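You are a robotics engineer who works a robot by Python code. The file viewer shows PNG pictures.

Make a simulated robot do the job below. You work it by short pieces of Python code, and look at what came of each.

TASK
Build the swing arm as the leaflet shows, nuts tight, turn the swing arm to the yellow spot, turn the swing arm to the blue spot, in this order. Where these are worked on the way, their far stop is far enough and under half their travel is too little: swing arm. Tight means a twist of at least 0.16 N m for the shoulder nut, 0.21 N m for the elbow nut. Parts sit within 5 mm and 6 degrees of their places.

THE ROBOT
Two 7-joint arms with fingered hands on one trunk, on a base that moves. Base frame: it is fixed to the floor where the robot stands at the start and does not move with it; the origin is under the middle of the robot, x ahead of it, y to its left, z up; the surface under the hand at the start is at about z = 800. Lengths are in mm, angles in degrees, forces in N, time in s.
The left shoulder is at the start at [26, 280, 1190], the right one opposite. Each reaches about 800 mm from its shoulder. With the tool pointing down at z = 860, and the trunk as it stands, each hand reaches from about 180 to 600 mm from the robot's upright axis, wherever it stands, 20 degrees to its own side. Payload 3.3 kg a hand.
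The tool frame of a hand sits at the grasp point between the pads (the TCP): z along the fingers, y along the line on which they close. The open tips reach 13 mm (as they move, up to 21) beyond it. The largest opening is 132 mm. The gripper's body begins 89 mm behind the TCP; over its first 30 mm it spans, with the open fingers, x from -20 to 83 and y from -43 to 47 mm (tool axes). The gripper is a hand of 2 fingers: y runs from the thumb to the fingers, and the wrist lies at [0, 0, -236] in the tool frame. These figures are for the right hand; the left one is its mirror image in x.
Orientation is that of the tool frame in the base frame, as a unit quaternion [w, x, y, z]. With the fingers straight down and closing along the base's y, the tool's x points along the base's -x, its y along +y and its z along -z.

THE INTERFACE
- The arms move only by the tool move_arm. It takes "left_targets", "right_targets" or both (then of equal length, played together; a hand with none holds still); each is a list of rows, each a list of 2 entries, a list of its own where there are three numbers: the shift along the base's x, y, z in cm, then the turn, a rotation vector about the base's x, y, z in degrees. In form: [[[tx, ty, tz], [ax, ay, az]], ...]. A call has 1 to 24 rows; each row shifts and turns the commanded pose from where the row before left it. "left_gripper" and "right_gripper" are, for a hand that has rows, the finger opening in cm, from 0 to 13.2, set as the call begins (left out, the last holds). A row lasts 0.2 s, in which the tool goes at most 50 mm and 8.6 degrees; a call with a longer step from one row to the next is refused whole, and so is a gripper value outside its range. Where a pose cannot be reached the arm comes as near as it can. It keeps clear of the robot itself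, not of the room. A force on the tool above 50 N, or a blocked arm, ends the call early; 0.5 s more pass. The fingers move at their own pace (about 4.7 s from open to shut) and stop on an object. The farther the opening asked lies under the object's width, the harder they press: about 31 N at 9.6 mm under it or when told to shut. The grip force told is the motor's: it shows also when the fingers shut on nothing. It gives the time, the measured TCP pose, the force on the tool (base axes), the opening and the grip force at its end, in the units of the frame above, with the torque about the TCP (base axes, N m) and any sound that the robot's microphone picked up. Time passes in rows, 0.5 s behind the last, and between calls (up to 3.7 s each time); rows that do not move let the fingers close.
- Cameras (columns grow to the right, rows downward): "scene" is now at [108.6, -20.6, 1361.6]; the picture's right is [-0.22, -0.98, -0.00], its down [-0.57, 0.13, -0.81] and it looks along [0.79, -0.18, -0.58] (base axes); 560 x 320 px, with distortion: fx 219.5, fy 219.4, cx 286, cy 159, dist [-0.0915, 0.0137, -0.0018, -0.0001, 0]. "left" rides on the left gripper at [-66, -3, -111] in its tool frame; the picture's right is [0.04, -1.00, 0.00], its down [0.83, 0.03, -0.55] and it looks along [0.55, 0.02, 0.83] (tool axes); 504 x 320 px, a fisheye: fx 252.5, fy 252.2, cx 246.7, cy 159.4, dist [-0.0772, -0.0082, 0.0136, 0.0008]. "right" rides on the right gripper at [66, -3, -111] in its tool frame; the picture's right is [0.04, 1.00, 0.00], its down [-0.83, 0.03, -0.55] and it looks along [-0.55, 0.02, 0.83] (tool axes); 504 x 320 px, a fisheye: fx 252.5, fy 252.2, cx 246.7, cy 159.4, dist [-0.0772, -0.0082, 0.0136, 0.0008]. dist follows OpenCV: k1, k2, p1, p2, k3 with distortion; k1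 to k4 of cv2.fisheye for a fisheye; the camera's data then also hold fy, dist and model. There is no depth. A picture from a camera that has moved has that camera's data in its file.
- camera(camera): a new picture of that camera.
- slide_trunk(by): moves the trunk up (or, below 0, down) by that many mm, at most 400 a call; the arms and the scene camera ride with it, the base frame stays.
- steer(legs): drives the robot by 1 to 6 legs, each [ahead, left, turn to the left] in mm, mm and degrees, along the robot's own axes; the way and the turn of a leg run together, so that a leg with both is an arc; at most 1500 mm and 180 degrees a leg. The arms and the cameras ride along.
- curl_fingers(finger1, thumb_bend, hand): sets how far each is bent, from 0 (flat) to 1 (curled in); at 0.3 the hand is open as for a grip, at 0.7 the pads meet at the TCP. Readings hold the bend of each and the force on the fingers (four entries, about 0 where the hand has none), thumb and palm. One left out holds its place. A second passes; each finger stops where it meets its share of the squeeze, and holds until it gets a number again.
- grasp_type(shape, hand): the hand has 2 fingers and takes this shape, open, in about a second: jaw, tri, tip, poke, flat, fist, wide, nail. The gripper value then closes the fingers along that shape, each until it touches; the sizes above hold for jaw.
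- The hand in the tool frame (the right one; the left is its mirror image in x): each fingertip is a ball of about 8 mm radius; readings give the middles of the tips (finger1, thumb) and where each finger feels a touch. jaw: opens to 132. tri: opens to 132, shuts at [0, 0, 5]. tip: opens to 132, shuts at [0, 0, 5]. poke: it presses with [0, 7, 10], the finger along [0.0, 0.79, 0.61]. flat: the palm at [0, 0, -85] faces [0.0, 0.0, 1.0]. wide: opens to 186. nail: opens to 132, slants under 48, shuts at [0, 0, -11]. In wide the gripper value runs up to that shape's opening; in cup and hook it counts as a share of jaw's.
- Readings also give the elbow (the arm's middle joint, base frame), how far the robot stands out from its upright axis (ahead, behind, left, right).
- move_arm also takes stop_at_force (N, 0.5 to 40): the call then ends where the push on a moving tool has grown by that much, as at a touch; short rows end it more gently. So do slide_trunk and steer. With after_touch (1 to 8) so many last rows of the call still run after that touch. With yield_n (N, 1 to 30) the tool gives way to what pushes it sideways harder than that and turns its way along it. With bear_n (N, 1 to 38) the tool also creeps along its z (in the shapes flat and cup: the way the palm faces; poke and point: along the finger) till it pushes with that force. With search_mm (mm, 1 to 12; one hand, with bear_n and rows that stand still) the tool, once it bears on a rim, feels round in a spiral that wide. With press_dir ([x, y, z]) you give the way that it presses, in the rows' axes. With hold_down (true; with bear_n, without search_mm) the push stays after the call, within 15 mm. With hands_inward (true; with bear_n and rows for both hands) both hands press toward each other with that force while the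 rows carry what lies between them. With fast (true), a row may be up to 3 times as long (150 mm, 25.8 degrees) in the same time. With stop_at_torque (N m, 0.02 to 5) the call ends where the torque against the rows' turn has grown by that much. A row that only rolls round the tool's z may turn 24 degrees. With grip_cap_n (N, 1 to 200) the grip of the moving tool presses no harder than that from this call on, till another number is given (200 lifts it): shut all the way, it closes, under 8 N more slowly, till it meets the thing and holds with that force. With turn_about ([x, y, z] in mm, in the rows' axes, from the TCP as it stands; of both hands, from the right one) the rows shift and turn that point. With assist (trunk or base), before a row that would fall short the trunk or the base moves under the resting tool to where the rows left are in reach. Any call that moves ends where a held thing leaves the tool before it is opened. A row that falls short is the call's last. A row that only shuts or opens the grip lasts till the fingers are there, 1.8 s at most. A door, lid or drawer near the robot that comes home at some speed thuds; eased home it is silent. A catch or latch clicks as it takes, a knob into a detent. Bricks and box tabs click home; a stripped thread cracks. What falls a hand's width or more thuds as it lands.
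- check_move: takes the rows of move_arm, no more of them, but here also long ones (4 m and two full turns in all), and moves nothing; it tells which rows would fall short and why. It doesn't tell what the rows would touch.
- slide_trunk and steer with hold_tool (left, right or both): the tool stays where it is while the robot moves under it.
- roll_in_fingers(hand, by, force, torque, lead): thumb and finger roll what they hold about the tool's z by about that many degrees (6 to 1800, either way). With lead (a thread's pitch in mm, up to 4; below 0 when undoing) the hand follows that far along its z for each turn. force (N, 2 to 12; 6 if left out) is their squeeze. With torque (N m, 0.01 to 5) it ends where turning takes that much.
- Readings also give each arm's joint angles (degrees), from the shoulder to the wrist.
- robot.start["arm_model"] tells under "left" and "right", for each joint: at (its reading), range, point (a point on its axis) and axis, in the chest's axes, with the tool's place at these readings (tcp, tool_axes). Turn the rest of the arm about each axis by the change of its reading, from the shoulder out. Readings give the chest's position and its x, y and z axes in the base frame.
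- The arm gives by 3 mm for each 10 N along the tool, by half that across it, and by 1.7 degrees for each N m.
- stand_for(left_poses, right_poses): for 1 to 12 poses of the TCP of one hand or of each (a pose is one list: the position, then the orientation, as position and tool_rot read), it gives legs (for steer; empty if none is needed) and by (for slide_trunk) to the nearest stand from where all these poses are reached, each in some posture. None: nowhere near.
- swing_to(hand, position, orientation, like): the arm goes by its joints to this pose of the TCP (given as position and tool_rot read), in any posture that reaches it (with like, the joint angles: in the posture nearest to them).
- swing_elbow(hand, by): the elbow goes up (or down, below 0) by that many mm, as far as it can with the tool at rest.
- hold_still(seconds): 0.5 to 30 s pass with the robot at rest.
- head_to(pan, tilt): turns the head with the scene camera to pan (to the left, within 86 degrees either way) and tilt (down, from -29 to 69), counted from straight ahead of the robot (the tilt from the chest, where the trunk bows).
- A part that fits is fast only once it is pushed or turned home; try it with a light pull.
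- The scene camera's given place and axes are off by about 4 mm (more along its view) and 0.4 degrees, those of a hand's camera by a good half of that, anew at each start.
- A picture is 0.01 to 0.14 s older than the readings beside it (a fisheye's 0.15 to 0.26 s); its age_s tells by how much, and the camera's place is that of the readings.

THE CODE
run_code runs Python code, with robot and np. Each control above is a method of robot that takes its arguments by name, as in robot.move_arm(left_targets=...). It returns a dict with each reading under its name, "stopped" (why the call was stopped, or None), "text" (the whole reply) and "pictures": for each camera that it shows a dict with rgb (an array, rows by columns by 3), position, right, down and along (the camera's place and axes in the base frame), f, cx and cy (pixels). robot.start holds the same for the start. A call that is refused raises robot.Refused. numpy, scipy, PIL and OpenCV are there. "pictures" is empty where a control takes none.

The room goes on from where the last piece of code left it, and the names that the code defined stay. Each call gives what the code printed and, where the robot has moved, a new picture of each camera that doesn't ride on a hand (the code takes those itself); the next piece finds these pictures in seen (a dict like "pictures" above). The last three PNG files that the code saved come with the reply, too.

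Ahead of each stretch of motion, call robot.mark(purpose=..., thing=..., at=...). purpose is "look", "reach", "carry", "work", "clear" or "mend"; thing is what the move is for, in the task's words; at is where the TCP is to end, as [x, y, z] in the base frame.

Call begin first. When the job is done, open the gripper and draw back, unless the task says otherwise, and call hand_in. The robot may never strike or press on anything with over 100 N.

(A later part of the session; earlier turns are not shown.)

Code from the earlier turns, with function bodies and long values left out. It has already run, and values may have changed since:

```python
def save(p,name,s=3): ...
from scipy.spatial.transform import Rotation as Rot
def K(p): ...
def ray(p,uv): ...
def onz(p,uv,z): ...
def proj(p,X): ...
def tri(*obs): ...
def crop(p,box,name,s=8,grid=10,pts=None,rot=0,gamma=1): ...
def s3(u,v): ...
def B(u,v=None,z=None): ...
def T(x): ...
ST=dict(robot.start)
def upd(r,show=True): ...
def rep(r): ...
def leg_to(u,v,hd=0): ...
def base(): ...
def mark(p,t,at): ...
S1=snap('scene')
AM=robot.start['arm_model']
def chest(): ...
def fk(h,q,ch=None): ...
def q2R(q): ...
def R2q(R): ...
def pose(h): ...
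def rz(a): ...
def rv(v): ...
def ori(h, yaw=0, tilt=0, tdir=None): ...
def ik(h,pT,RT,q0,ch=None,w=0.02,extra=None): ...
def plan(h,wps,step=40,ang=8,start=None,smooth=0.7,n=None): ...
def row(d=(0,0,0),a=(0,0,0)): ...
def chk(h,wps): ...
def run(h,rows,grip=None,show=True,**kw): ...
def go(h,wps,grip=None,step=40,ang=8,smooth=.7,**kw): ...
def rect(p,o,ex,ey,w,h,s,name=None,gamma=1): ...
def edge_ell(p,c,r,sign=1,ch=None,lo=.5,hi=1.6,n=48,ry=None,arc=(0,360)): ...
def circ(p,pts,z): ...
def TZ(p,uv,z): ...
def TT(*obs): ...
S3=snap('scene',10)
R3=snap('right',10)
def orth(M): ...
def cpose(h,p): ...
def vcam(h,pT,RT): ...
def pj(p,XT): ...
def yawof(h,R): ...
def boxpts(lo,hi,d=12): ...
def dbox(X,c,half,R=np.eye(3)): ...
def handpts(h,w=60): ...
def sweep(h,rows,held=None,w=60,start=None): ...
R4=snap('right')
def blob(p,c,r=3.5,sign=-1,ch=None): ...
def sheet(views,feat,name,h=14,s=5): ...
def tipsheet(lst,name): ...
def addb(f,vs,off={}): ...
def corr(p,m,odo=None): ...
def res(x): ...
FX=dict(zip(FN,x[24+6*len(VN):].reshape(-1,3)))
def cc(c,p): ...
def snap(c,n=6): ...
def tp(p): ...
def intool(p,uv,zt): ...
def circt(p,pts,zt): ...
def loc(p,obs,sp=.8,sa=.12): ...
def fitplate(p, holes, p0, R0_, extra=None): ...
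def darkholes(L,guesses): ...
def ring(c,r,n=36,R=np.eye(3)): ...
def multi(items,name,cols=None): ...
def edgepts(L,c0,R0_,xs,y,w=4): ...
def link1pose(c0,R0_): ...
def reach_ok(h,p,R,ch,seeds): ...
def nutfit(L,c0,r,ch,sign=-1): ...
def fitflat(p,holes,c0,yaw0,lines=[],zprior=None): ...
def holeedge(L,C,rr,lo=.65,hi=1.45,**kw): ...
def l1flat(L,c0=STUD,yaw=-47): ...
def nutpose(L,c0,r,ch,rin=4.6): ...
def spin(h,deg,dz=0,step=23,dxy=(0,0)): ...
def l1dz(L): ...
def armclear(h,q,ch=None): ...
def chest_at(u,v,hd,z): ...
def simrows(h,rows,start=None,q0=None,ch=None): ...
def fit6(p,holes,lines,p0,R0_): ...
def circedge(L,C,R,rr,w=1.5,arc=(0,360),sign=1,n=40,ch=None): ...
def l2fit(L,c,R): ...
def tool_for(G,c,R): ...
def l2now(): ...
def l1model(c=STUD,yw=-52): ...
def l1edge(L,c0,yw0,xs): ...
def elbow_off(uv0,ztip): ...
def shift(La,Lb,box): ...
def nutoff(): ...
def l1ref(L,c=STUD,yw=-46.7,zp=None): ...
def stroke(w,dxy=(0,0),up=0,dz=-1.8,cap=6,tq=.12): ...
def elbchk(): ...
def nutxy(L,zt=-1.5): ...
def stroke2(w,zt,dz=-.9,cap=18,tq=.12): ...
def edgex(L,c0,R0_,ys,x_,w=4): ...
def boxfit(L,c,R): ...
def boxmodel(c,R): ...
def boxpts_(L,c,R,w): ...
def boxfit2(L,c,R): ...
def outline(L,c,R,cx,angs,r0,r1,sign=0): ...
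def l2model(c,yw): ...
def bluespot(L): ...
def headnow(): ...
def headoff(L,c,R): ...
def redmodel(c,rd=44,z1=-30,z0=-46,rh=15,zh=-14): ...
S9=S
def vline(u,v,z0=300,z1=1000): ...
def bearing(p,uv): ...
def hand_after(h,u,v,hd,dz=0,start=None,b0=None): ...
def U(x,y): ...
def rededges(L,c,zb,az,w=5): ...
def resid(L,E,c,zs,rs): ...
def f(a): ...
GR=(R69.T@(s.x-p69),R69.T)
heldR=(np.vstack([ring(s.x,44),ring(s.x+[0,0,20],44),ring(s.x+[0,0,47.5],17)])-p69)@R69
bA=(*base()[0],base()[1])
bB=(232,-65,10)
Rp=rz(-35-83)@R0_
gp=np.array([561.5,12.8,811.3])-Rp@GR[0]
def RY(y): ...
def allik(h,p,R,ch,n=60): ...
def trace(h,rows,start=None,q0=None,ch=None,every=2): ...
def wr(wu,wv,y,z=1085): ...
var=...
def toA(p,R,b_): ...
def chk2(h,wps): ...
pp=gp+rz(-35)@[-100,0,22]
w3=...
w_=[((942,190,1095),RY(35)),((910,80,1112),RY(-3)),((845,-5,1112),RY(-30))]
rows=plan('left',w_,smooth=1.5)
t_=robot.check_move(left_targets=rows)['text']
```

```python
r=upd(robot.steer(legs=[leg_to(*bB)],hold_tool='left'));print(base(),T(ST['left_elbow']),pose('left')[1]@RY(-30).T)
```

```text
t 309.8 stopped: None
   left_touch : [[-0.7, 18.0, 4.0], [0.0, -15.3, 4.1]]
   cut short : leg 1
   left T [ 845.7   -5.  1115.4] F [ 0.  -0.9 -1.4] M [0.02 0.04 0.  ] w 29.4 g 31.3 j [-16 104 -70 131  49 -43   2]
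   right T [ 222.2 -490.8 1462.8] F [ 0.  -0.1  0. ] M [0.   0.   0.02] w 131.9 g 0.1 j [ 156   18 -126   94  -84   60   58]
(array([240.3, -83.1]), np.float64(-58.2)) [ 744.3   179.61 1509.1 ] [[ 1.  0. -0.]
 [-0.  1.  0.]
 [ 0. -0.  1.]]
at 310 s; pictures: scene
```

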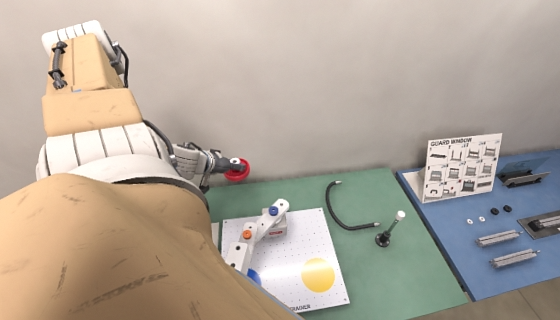

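```python
print([l for l in r['text'].split('\n') if 'short' in l])
p0,R0_=pose('left');bN=np.array([*base()[0],base()[1]])
w2=[toA(p0,R0_,bN*(1-t)+np.array(bB)*t) for t in np.linspace(0,1,15)[1:]]
w3=[toA(p,Rp,bB) for p in((500,70,1085),pp+[0,0,110],gp+[0,0,110])]
print(chk2('left',w2+w3))
q=np.array(ST['left_joint angles'])
for p,R in w2+w3:
    q,e,ea=ik('left',p,R,q);print(q.round(),round(e,1))
print('now');o=allik('left',p0,R0_,chest(),80)
```

```text
['cut short: leg 1']
every row is in reach
[-11. 102. -58. 129.  28. -46.   9.] 0.0
[ -5.  95. -47. 127.   7. -46.  13.] 0.0
[  5.  85. -42. 123. -12. -46.  13.] 0.0
[ 15.  74. -40. 119. -25. -47.  10.] 0.0
[ 23.  65. -41. 114. -34. -47.   7.] 0.0
[ 30.  56. -43. 108. -38. -47.   2.] 0.0
[ 36.  48. -45. 101. -40. -46.  -3.] 0.0
[ 41.  40. -47.  94. -41. -45.  -7.] 0.0
[ 46.  33. -50.  87. -40. -44. -12.] 0.0
[ 50.  26. -53.  79. -39. -41. -17.] 0.0
[ 53.  18. -55.  70. -38. -38. -21.] 0.0
[ 57.  10. -58.  59. -36. -34. -26.] 0.0
[ 61.   1. -60.  46. -34. -28. -31.] 0.0
[ 66. -12. -59.  24. -32. -19. -39.] 0.0
[ 20.  44. -71. 133. -10. -58. -39.] 0.0
[  9.  40. -77. 115.  13. -40. -61.] 0.0
[ 17.  24. -73.  95.   2. -40. -55.] 0.0
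now
   [-58  38  42 131 -29 -43 -12] elbow [ 565.  299. 1333.] margin 8
   [-31  17  59 131 -67 -46 -18] elbow [ 515.  215. 1228.] margin 13
   [  16   -9   65  130   70 -100  161] elbow [ 522.  -40. 1191.] margin 10
   [ 39 -15  93 131  31 -98 168] elbow [ 545. -129. 1242.] margin 3
   [115  62 138 130  73 -46   7] elbow [ 779.   90. 1498.] margin 8
   [158  75 116 131  49 -44   3] elbow [ 752.  176. 1508.] margin 12
   [-55 113 -45 131  65 -45   6] elbow [ 773.  120. 1506.] margin 11
   [-27 105 -60 131  51 -44   4] elbow [ 755.  170. 1509.] margin 12
   [ 13 103 -91 131  40 -43   2] elbow [ 734.  210. 1502.] margin 12
   [  44  104 -115  131   31  -43    0] elbow [ 715.  236. 1492.] margin 12
   [  83  113 -138  132   13  -42   -3] elbow [ 672.  279. 1459.] margin 8
   [ 117  137 -140  132  -22  -43  -10] elbow [ 582.  305. 1357.] margin 7
at 310 s; pictures: scene
```

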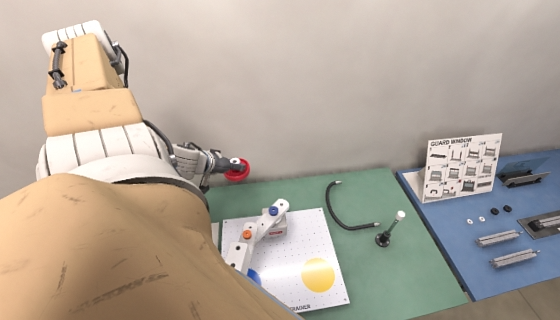

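```python
qR=np.array(ST['right_joint angles']);print(AM['right']['range'])
for b_ in((235,-65,0),(235,-30,0),(235,-40,5),(232,-65,10),(235,0,0)):
    ch=chest_at(*b_,1350);print(b_);q=qR
    for p,y in(((620,-507,1080),30),((620,-507,1022),30),((620,-450,1240),35),((590,-200,1240),50),((561,13,1240),60),((561,13,1120),60),((561,13,1020),60)):
        q,e,ea=ik('right',np.array(p,float),ori('right',y),q,ch);print('   ',p,q.round(),round(e,1))
    q,e,ea=ik('left',gp,Rp,[17,24,-73,95,2,-40,-55],ch);print('  L',q.round(),round(e,1))
    q,e,ea=ik('left',p0,R0_,[57,10,-58,59,-36,-34,-26],chest_at(*b_,1467));print('  Lhold',q.round(),round(e,1))
```

```text
[[-66.0, 170.0], [-23.0, 147.0], [-147.0, 147.0], [2.0, 144.0], [-84.0, 84.0], [-115.0, 115.0], [-172.0, 172.0]]
(235, -65, 0)
    (620, -507, 1080) [ 127.   49. -146.   96.  -62.   21.   10.] 0.0
    (620, -507, 1022) [ 117.   49. -146.   94.  -55.   16.   11.] 0.0
    (620, -450, 1240) [ 145.   37. -141.   93.  -78.   41.    6.] 0.0
    (590, -200, 1240) [ 137.   12. -114.  100.  -69.   44.   36.] 0.0
    (561, 13, 1240) [ 142.  -22. -117.   74.  -47.   57.   49.] 7.4
    (561, 13, 1120) [ 111.  -22. -100.   71.  -76.   24.   35.] 7.0
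    (561, 13, 1020) [ 87. -22. -94.  64. -82.  -0.  26.] 8.1
  L [ 10.  31. -74. 105.  16. -43. -58.] 0.0
  Lhold [ 55.  11. -58.  61. -36. -35. -25.] 0.0
(235, -30, 0)
    (620, -507, 1080) [ 126.   52. -146.   90.  -65.   22.    2.] 0.0
    (620, -507, 1022) [ 117.   52. -146.   88.  -57.   17.    3.] 0.0
    (620, -450, 1240) [ 145.   39. -143.   88.  -82.   40.   -3.] 0.0
    (590, -200, 1240) [ 137.   18. -114.  103.  -72.   42.   33.] 0.0
    (561, 13, 1240) [ 138.  -21. -112.   72.  -65.   55.   36.] 0.0
    (561, 13, 1120) [ 122.  -21. -114.   81.  -58.   35.   45.] 0.0
    (561, 13, 1020) [ 101.  -22. -113.   75.  -66.   18.   38.] 0.0
  L [ 11.  25. -76. 101.  20. -46. -61.] 0.0
  Lhold [ 57.   5. -59.  56. -34. -36. -25.] 0.0
(235, -40, 5)
    (620, -507, 1080) [ 132.   62. -146.   97.  -72.   16.    3.] 0.0
    (620, -507, 1022) [ 122.   62. -146.   96.  -62.   12.    4.] 0.0
    (620, -450, 1240) [ 153.   46. -146.   98.  -83.   37.    3.] 2.8
    (590, -200, 1240) [ 141.   22. -117.  110.  -68.   43.   40.] 0.0
    (561, 13, 1240) [ 139.  -17. -112.   77.  -62.   54.   43.] 0.0
    (561, 13, 1120) [ 123.  -17. -116.   86.  -55.   35.   51.] 0.0
    (561, 13, 1020) [ 109.  -21. -124.   83.  -50.   23.   52.] 0.0
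  L [ 14.  24. -75.  99.  11. -44. -58.] 0.0
  Lhold [ 60.  -2. -60.  45. -33. -30. -30.] 0.0
(232, -65, 10)
    (620, -507, 1080) [ 138.   71. -146.  105.  -78.   12.    8.] 0.0
    (620, -507, 1022) [ 127.   71. -146.  104.  -68.    6.    8.] 0.0
    (620, -450, 1240) [ 158.   51. -146.  109.  -83.   35.   15.] 17.0
    (590, -200, 1240) [ 143.   23. -118.  113.  -66.   43.   47.] 0.0
    (561, 13, 1240) [ 139.  -17. -116.   77.  -58.   55.   49.] 0.0
    (561, 13, 1120) [ 124.  -17. -118.   85.  -52.   36.   56.] 0.0
    (561, 13, 1020) [ 110.  -21. -126.   82.  -48.   25.   57.] 0.0
  L [ 17.  24. -73.  98.   2. -41. -55.] 0.0
  Lhold [ 64. -10. -60.  28. -33. -21. -38.] 0.0
(235, 0, 0)
    (620, -507, 1080) [ 125.   54. -146.   84.  -67.   23.   -6.] 0.0
    (620, -507, 1022) [ 116.   54. -145.   82.  -59.   19.   -4.] 0.0
    (620, -450, 1240) [ 145.   41. -146.   83.  -83.   40.  -10.] 0.6
    (590, -200, 1240) [ 139.   22. -117.  106.  -72.   42.   29.] 0.0
    (561, 13, 1240) [ 137.  -14. -109.   80.  -67.   51.   37.] 0.0
    (561, 13, 1120) [ 121.  -14. -112.   89.  -60.   31.   45.] 0.0
    (561, 13, 1020) [ 107.  -18. -121.   86.  -54.   20.   45.] 0.0
  L [ 13.  19. -79.  98.  22. -47. -62.] 0.0
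  Lhold [ 58.  -0. -61.  51. -31. -36. -26.] 0.0
at 310 s; pictures: none, as the robot has not moved
```

```python
bB=(234,-10,3)
r=upd(robot.steer(legs=[leg_to(*bB)],hold_tool='left'));print(base(),T(ST['left_elbow']))
```

```text
t 319.2 stopped: None
   left_touch : [[-0.2, 16.9, 4.7], [-0.6, -15.3, 3.8]]
   left T [ 844.3   18.9 1113.9] F [-0.5 -0.2 -0.8] M [ 0.   -0.02  0.02] w 29.5 g 30.5 j [ 59  -4 -58  46 -31 -34 -32]
   right T [ 590.7 -212.8 1464.3] F [-0.2 -0.6  0. ] M [-0.    0.01 -0.04] w 131.9 g 0.0 j [ 157   19 -125   94  -84   60   58]
(array([237.4,  -9.6]), np.float64(5.1)) [ 485.93  251.11 1331.7 ]
at 319 s; pictures: scene
```

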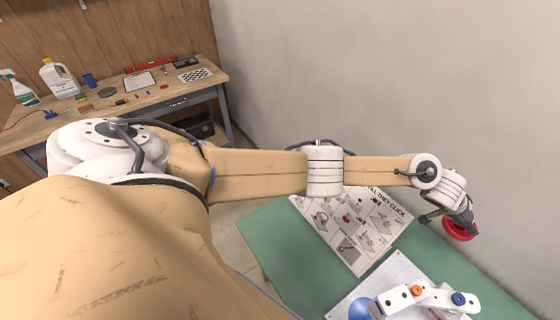

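```python
r=upd(robot.head_to(pan=-18,tilt=58),False)
S11=snap('scene',8)
P=[FX[k] for k in('FL','FR','BL','BR')]+[[561.5,12.8,1009.5],[609.3,-1.8,1009.5],[676.5,-22.3,957.5],[765.6,-116.8,937.5],[796.4,-149.7,919.5],[620,-507,1030]]
crop(S11,(0,0,560,320),'a.png',3,0,pj(S11,P))
R9=snap('right');L71=snap('left')
multi([(R9,(0,0,504,320),2,0,pj(R9,P))],'b.png')
```

```text
at 321 s; pictures: scene, a.png, b.png
```

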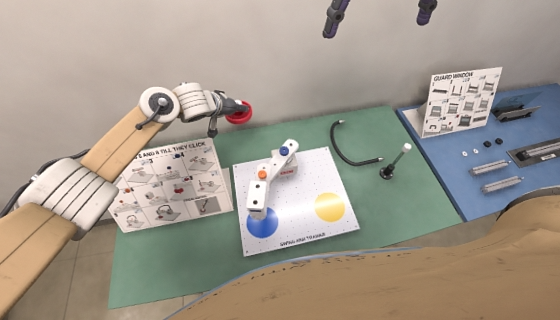

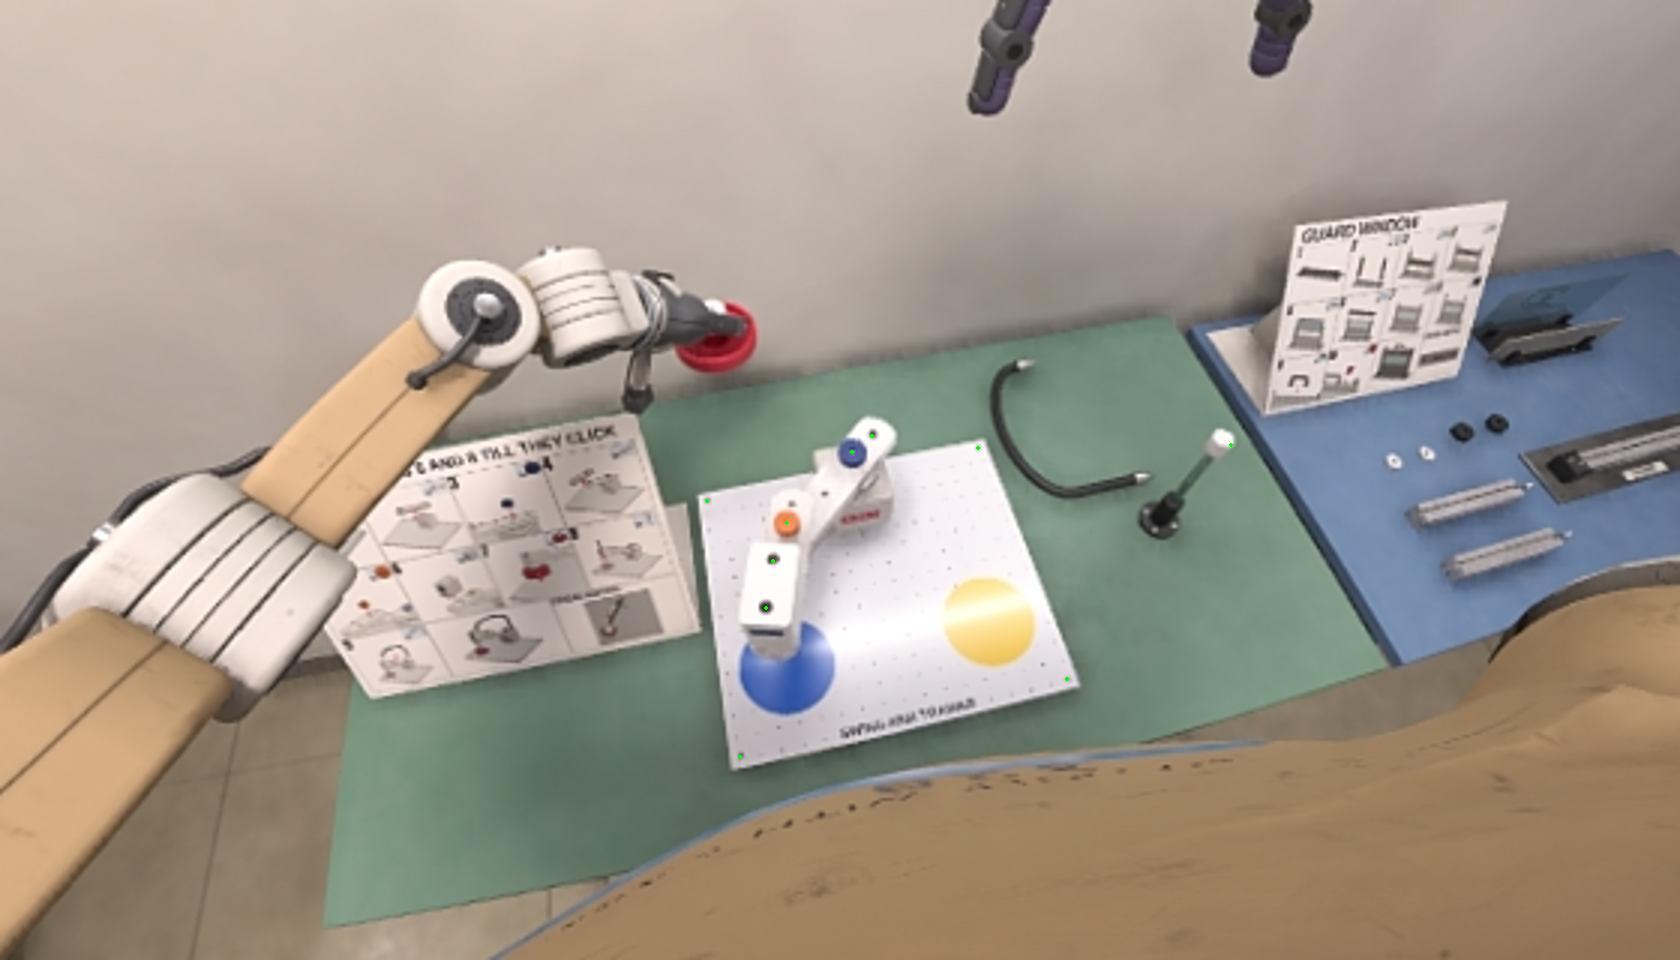

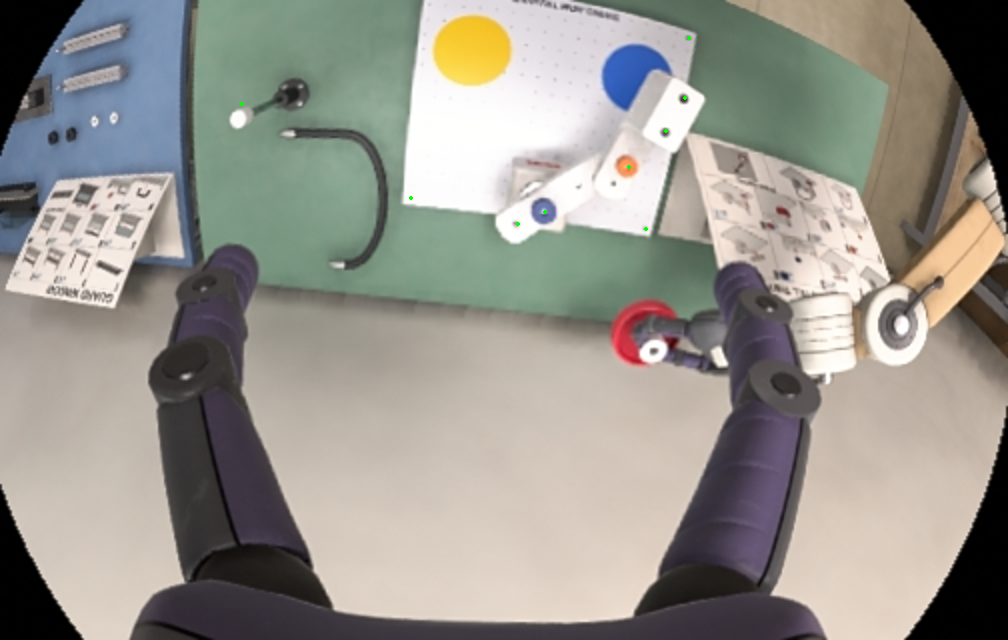

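```python
QU=np.array([561.5,12.8]);Rp=RY(-32);gp=np.array([*QU,811.3])-Rp@GR[0];pp=gp+rz(-32)@[-100,0,18]
mark('carry','red tool',gp)
rows=plan('left',[((640,40,1105),RY(-31)),((500,64,1075),Rp),(pp+[0,0,117],Rp)],smooth=1.0)
sweep('left',rows+[row((0,0,-11.7))]*10,heldR,34);q=simrows('left',rows)
t_=robot.check_move(left_targets=rows)['text'];print(t_)
if t_.startswith('every'):
    r=run('left',rows);print(T(ST['left_elbow']))
    r=upd(robot.slide_trunk(by=-117));print(ST['chest position'],pp)
```

```text
22 rows {('hand', 'leaflet'): (48, 1), ('held', 'leaflet'): (37, 1), ('held', 'head'): (10, 9), ('hand', 'head'): (54, 10), ('held', 'estud'): (103, 5), ('held', 'link2'): (28, 11), ('held', 'link1'): (119, 6), ('hand', 'link2'): (57, 14)}
q end [  27.   28. -115.  112.   53.  -51.  -63.] max err 0.0 arm clear 191
every row is in reach
left fingertips at the last pose, as now bent (base frame): [[463.0, -68.0, 985.0], [494.0, -39.0, 984.0]]
t 324.5 stopped: None
   left_touch : [[-0.6, 17.5, 4.4], [0.4, -15.2, 3.5]]
   left joints allow a turn about the tool's z of : [130.0, -280.0]
   left T [475.2  69.5 988.2] F [-0.   0.4 -0.1] M [ 0.    0.02 -0.05] w 29.5 g 31.0 j [  32   27 -122  113   57  -53  -59]
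   right T [ 590.1 -209.4 1464.8] F [ 0.2  0.  -0.5] M [-0.03 -0.02 -0.02] w 131.9 g 0.1 j [ 156   18 -125   94  -84   60   58]
[ 347.95  387.97 1235.5 ]
t 326.5 stopped: None
   left_touch : [[0.1, 16.8, 3.7], [0.7, -14.7, 3.5]]
   left T [474.5  68.6 870.6] F [-0.1  0.6 -1.3] M [-0.01  0.01 -0.02] w 29.5 g 31.3 j [  6  30 -87 114  39 -46 -76]
   right T [ 589.6 -211.6 1346.5] F [ 1.  -0.9  0.4] M [-0.04 -0.03 -0.02] w 131.9 g 0.1 j [ 156   18 -125   94  -84   60   58]
[227.3, -69.0, 1350.6] [475.69  67.15 869.73]
at 326 s; pictures: scene
```

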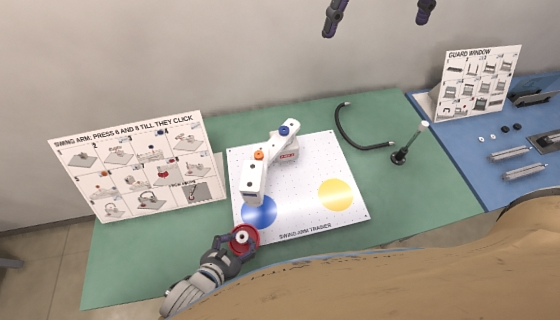

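```python
L72=snap('left');S12=snap('scene');R10=snap('right')
PQ=np.vstack([ring([*QU,919.5],6.8,16),ring([*QU,919.5],25,36),ring([*QU,811.3],44),ring([*QU,939.5],25,36)])
crop(L72,(0,0,504,320),'a.png',3,0,pj(L72,PQ),180)
crop(S12,(170,130,370,290),'b.png',6,10,pj(S12,ring([*QU,811.3],44)))
```

```text
at 326 s; pictures: a.png, b.png
```

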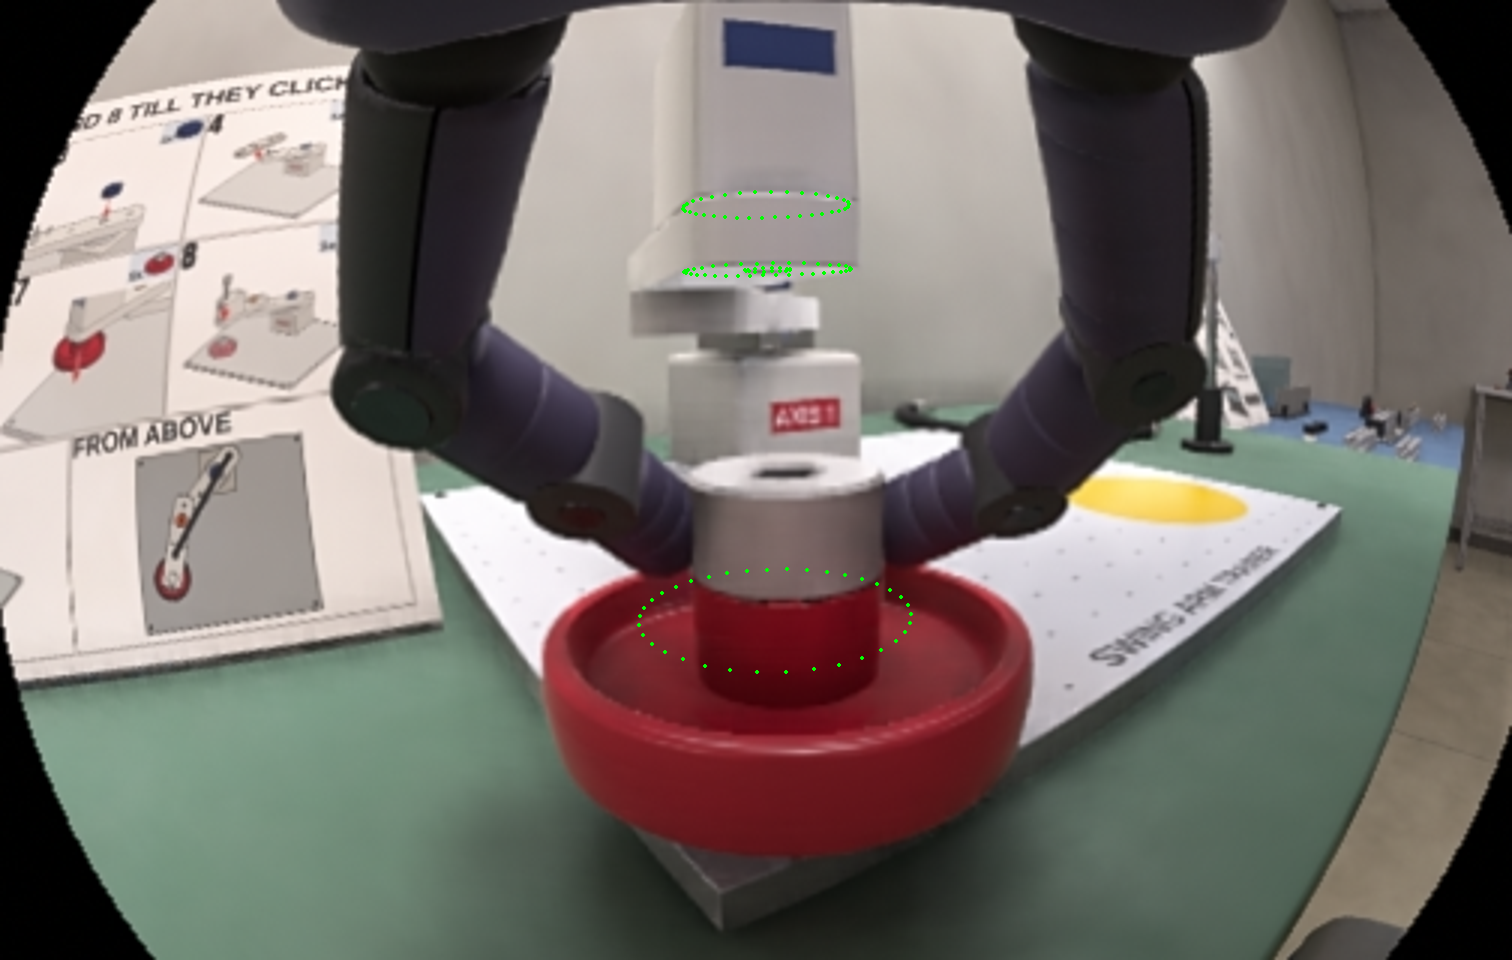

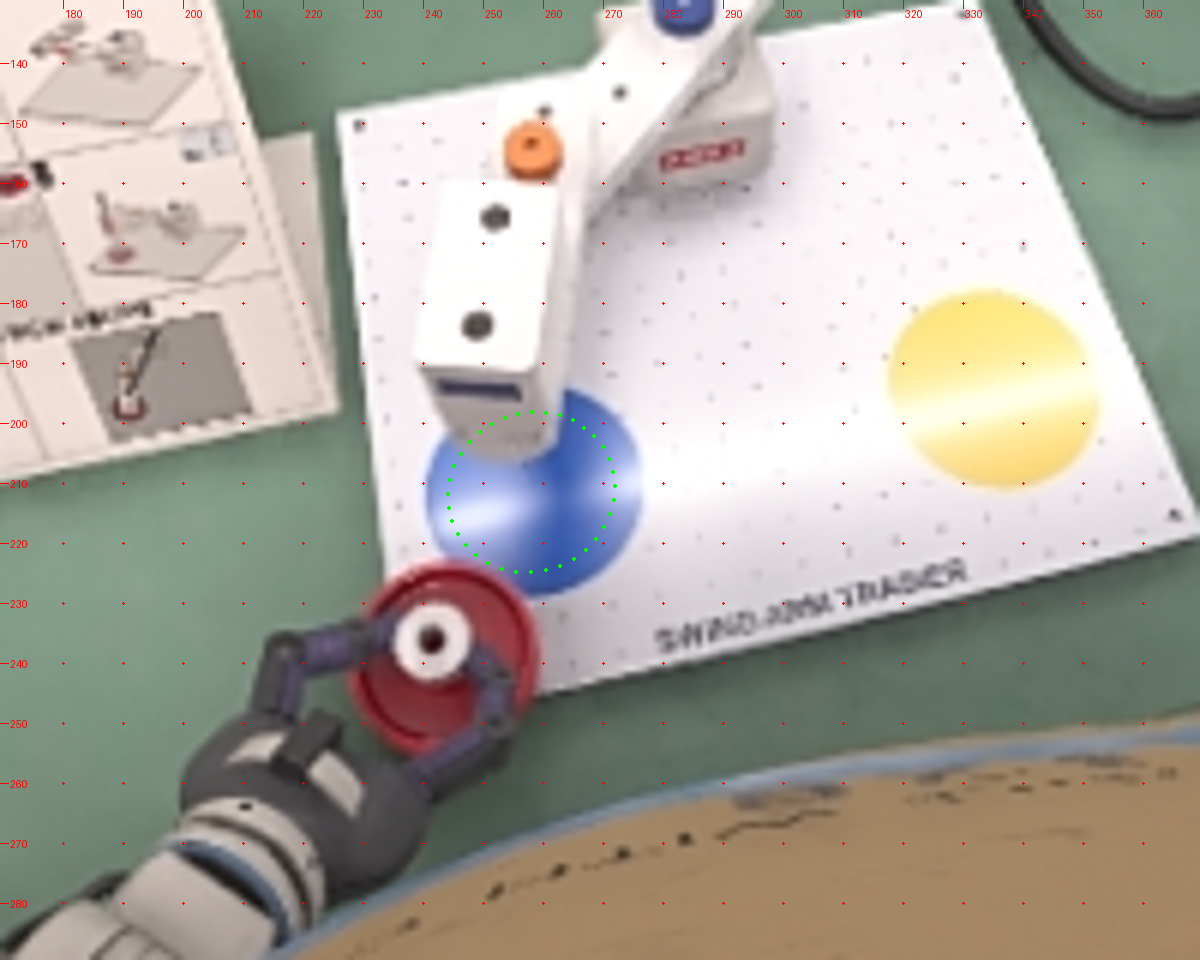

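```python
pa=(tp(L72)[0]+pose('left')[0])/2
rows=plan('left',[(gp+rz(-32)@[-30,0,4],None),(gp+[0,0,3],None)],step=16,start=(pa,pose('left')[1]))+[row()]*2
r=run('left',rows)
L73=snap('left');S13=snap('scene',10);R11=snap('right',10)
crop(L73,(0,0,504,320),'a.png',3,0,pj(L73,PQ),180)
multi([(S13,(225,160,295,245),9,10,pj(S13,np.vstack([ring([*QU,831],44),ring([*QU,858.8],17.3)]))),(R11,(330,20,420,120),8,10,pj(R11,np.vstack([ring([*QU,831],44),ring([*QU,858.8],17.3)])))],'b.png')
```

```text
t 329.0 stopped: None
   left_mean force : [-0.11, -0.21, -0.08]
   left_touch : [[0.2, 16.0, 3.3], [-0.3, -17.8, 3.4]]
   right_mean force : [0.04, 0.03, -0.02]
   left joints allow a turn about the tool's z of : [200.0, -130.0]
   left T [560.9  13.4 854.1] F [ 0.3 -0.8 -0.2] M [ 0.04 -0.01 -0.02] w 29.5 g 30.9 j [ 15  17 -78  96  18 -47 -61]
   right T [ 589.5 -212.  1345.5] F [0.7 0.8 1.5] M [-0.   -0.03 -0.04] w 131.9 g 0.0 j [ 156   18 -125   94  -84   60   58]
at 329 s; pictures: scene, a.png, b.png
```

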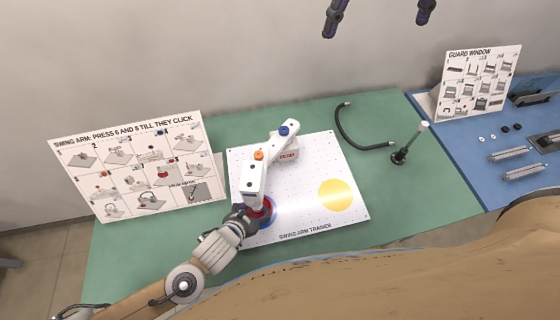

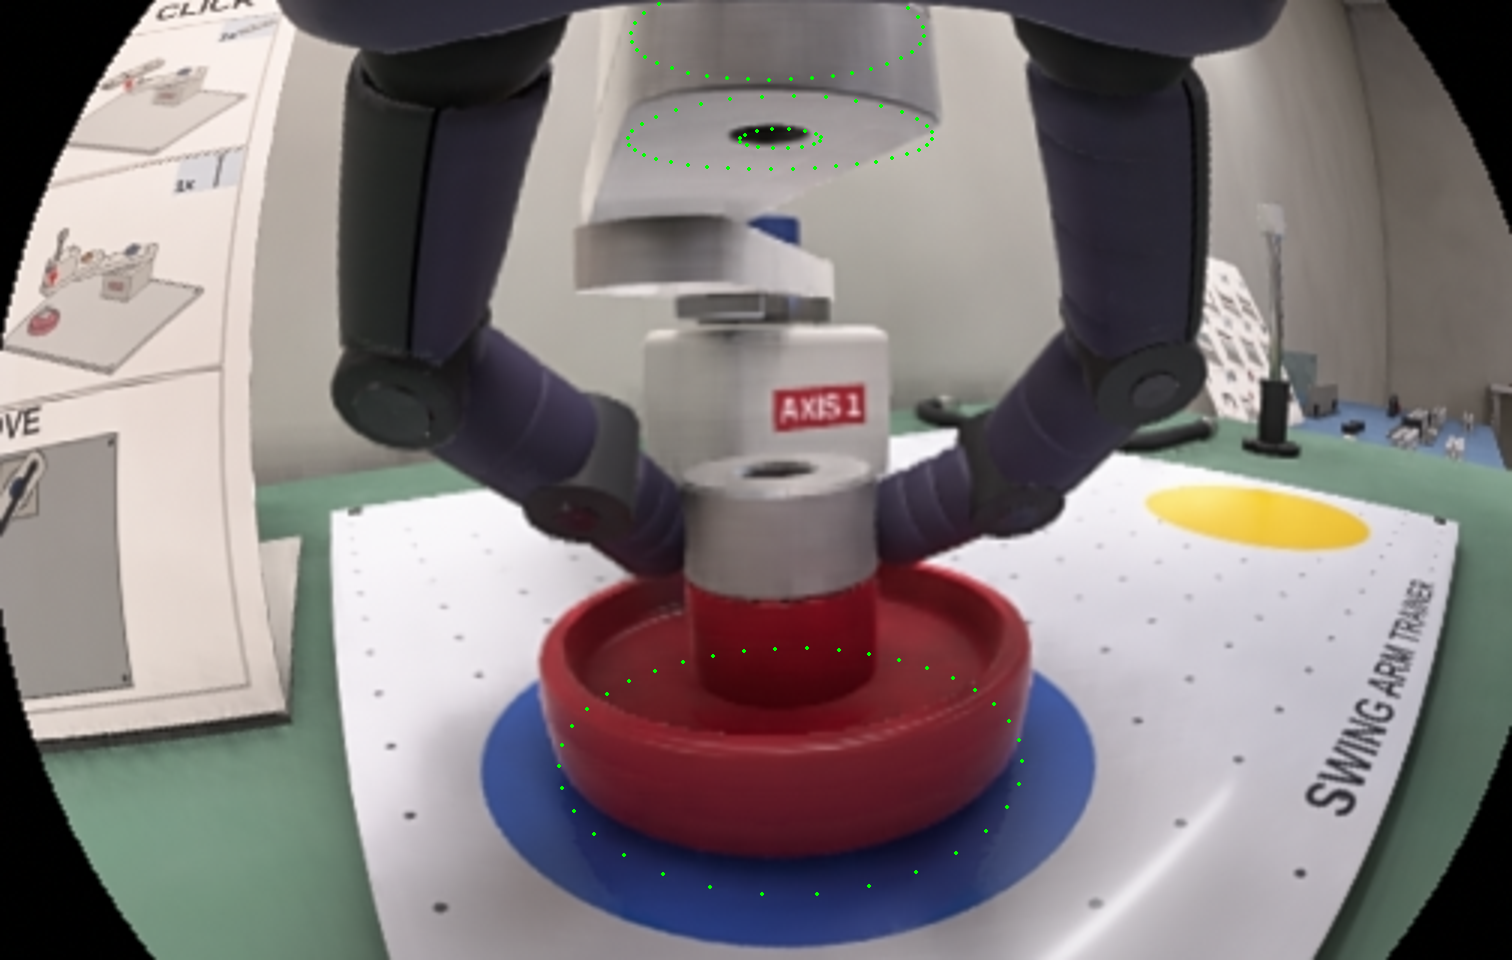

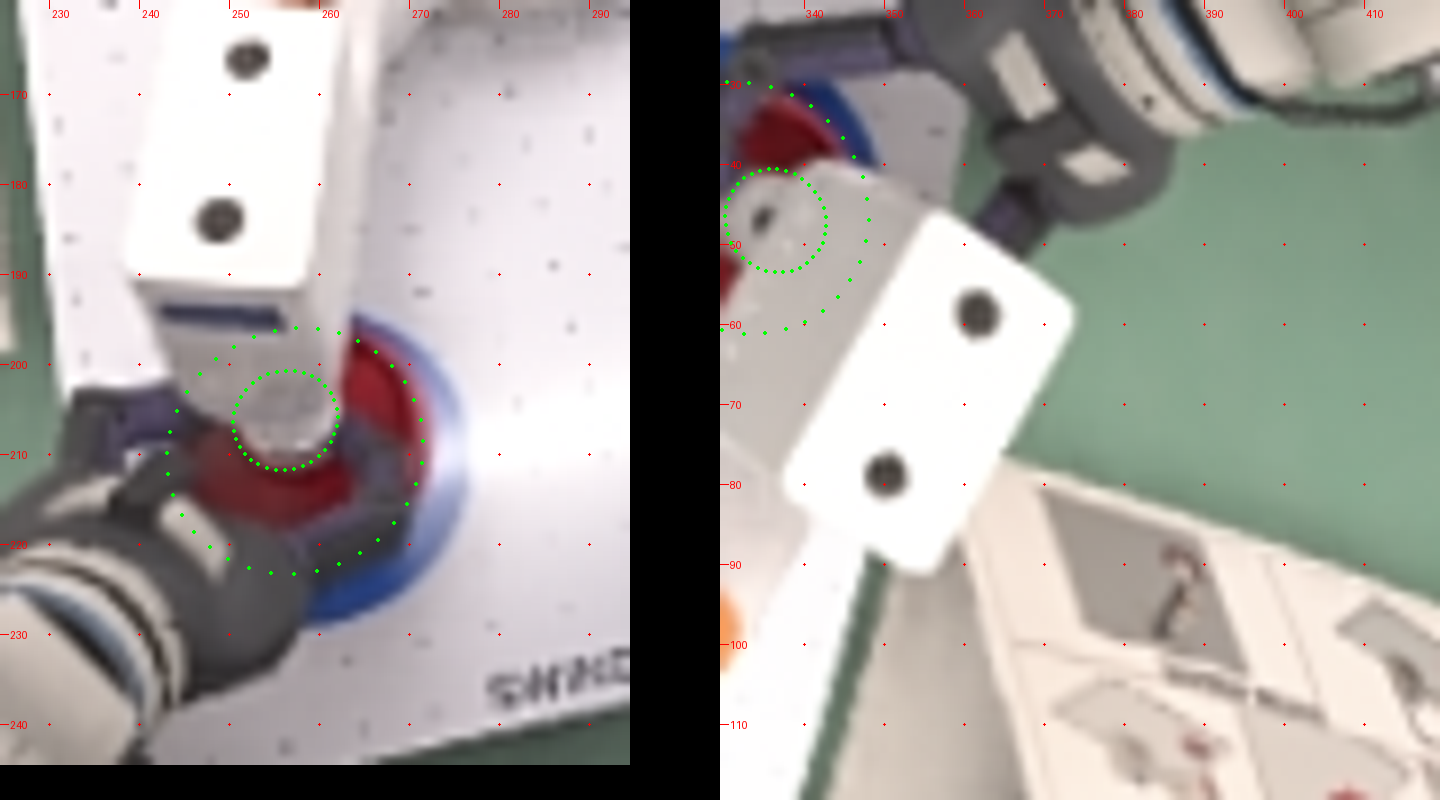

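```python
p73,R73=tp(L73);print(p73,Rot.from_matrix(R73@Rp.T).as_rotvec(degrees=True),T(L73['position']))
cR=p73+R73@GR[0];print('red base',cR)
eb=circedge(L73,np.array([560,12,811.3]),np.eye(3),57,w=6,arc=(25,270),sign=-1,ch=[-1,0,1],n=60);print('blue',circ(L73,eb,811.3))
print('blue scene',[circ(S_,circedge(S_,np.array([560,12,811.3]),np.eye(3),57,w=8,arc=a_,sign=1,ch=[1,0,0],n=60),811.3) for S_,a_ in((S11,(80,320)),(S1,(0,360)),(S3,(0,360)))])
hq=TZ(L73,U(770,134),919.5);eh=circedge(L73,hq,np.eye(3),6.8,w=4,sign=1);print('hole',circ(L73,eh,919.5))
hh=cR+[0,0,47.5];eh2=circedge(L73,TZ(L73,U(778,470),hh[2]),np.eye(3),6.3,w=5,sign=1);print('hubhole',circ(L73,eh2,hh[2]))
R2_=rz(-17);eL=edgepts(L73,hq,R2_,np.arange(-5,60,5),25,3);eR=edgepts(L73,hq,R2_,np.arange(-5,45,5),-25,3)
for e in(eL,eR): print([round((R2_.T@(TZ(L73,x,919.5)-hq))[1],1) for x in e])
print('scene hole',[TZ(S_,blob(S_,pj(S_,[*QU,1009.5]),4.5),1009.5) for S_ in(S11,S12,S13,R9,R10,R11)])
crop(L73,(130,0,360,310),'a.png',4,10,np.vstack([eb,eh,eh2,eL,eR]),180)
```

```text
[563.16  12.78 855.48] [-0.16  0.17 -0.14] [460.08  82.66 887.68]
red base [564.05  11.31 815.05]
blue [565.69  10.34  60.09]
blue scene [array([562.23,  11.13,  57.79]), array([553.27,   9.97,  58.5 ]), array([562.1 ,  11.31,  58.15])]
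hole [559.94  16.12   6.37]
hubhole [567.79  10.02   6.33]
[np.float64(24.3), np.float64(24.4), np.float64(24.3), np.float64(24.4), np.float64(24.1), np.float64(24.3), np.float64(28.0), np.float64(28.0), np.float64(27.8), np.float64(27.6), np.float64(24.5), np.float64(24.4), np.float64(24.3)]
[np.float64(-23.2), np.float64(-23.7), np.float64(-23.9), np.float64(-23.9), np.float64(-24.0), np.float64(-24.4), np.float64(-22.6), np.float64(-24.5), np.float64(-23.9), np.float64(-22.2)]
scene hole [array([ 562.69,   12.56, 1009.5 ]), array([ 562.36,   12.07, 1009.5 ]), array([ 562.18,   12.03, 1009.5 ]), array([ 563.86,   11.8 , 1009.5 ]), array([ 562.88,   11.47, 1009.5 ]), array([ 561.06,   12.75, 1009.5 ])]
at 329 s; pictures: a.png
```

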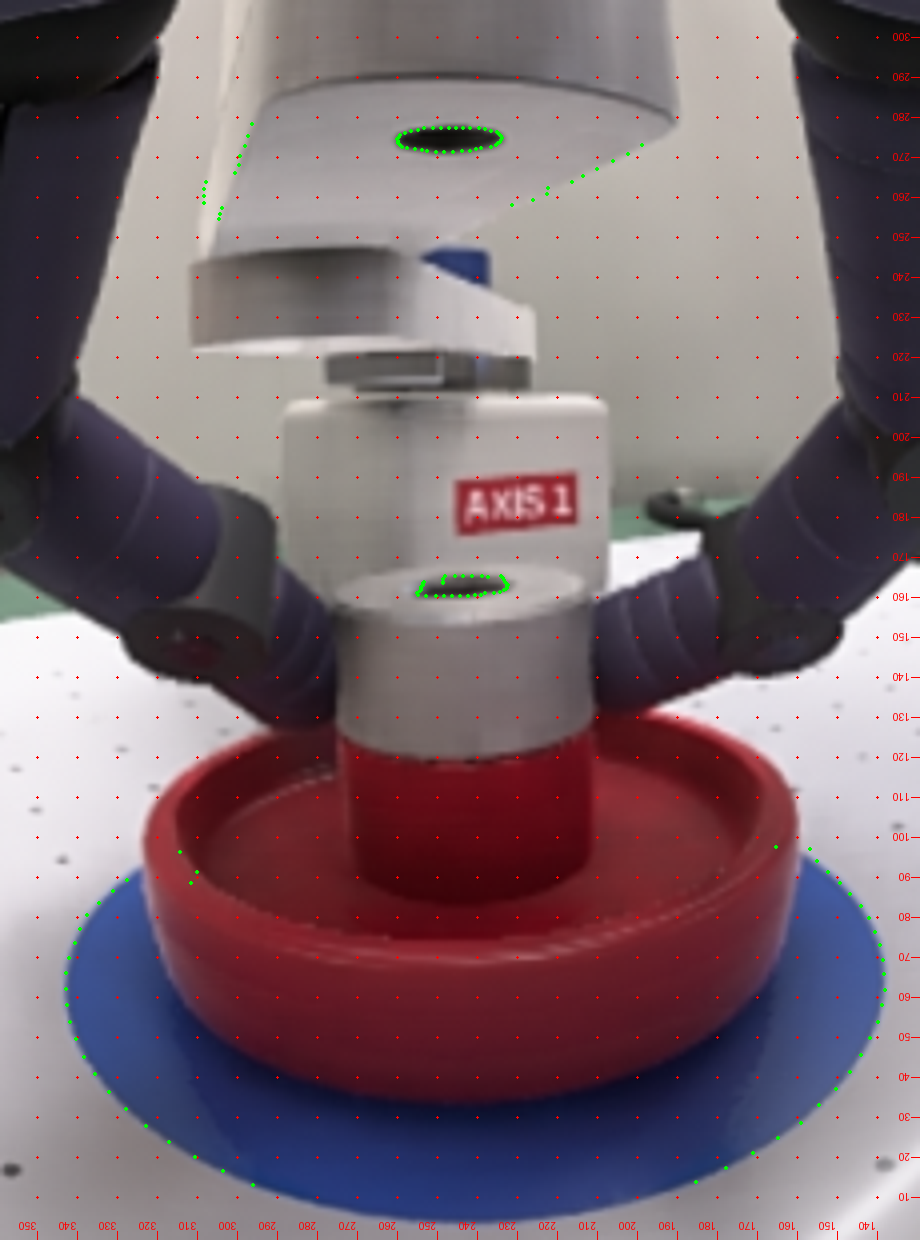

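```python
r=run('left',[row((-1.65,1.7,-.5))]+[row((0,0,-.6))]*7,stop_at_force=3)
print(r['text'][-300:])
```

```text
t 330.7 stopped: stopped in row 6 (left hand): the force on the tool changed by as much as was asked; the commanded pose now lies on the row's line, as far along as the tool got
   left_touch : [[0.3, 15.9, 3.3], [0.0, -16.1, 3.9]]
   left joints allow a turn about the tool's z of : [200.0, -130.0]
   stopped in row 6 (left hand) : the force on the tool changed by as much as was asked; the commanded pose now lies on the row's line, as far along as the tool got
   left T [560.2  16.5 853.1] F [-0.4 -0.2  1.1] M [ 0.12 -0.06  0.01] w 29.9 g 31.0 j [ 15  18 -78  96  19 -47 -61]
   right T [ 589.6 -211.8 1345.4] F [-0.8  0.4 -0.4] M [-0.02 -0.01 -0.01] w 131.9 g 0.1 j [ 156   18 -125   94  -84   60   58]
6.8, -69.1, 1351.0]
chest axes: [[0.9876, -0.1571, -0.0051], [0.1571, 0.9876, 0.0004], [0.005, -0.0012, 1.0]]
head pan, tilt: [-17.9, 58.0]
stopped in row 6 (left hand): the force on the tool changed by as much as was asked; the commanded pose now lies on the row's line, as far along as the tool got
at 331 s; pictures: scene
```

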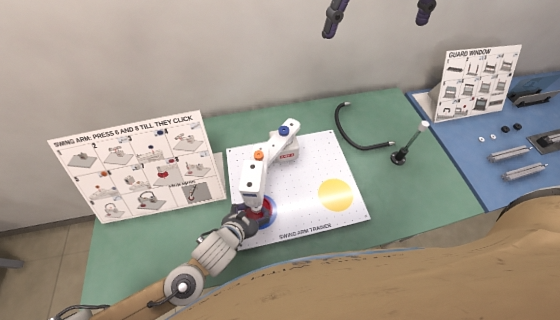

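```python
L74=snap('left');S14=snap('scene',10);R12=snap('right',10)
crop(L74,(0,0,504,320),'a.png',3,0,pj(L74,PQ),180)
def around(p,X,w,h): 
    c=pj(p,X).round().astype(int);return (c[0]-w//2,c[1]-h//2,c[0]+w//2,c[1]+h//2)
multi([(p,around(p,[622,-505,925],70,80),6,10) for p in(S14,R12,R4,S9,L74,R3)],'b.png',3)
```

```text
at 331 s; pictures: a.png, b.png
```

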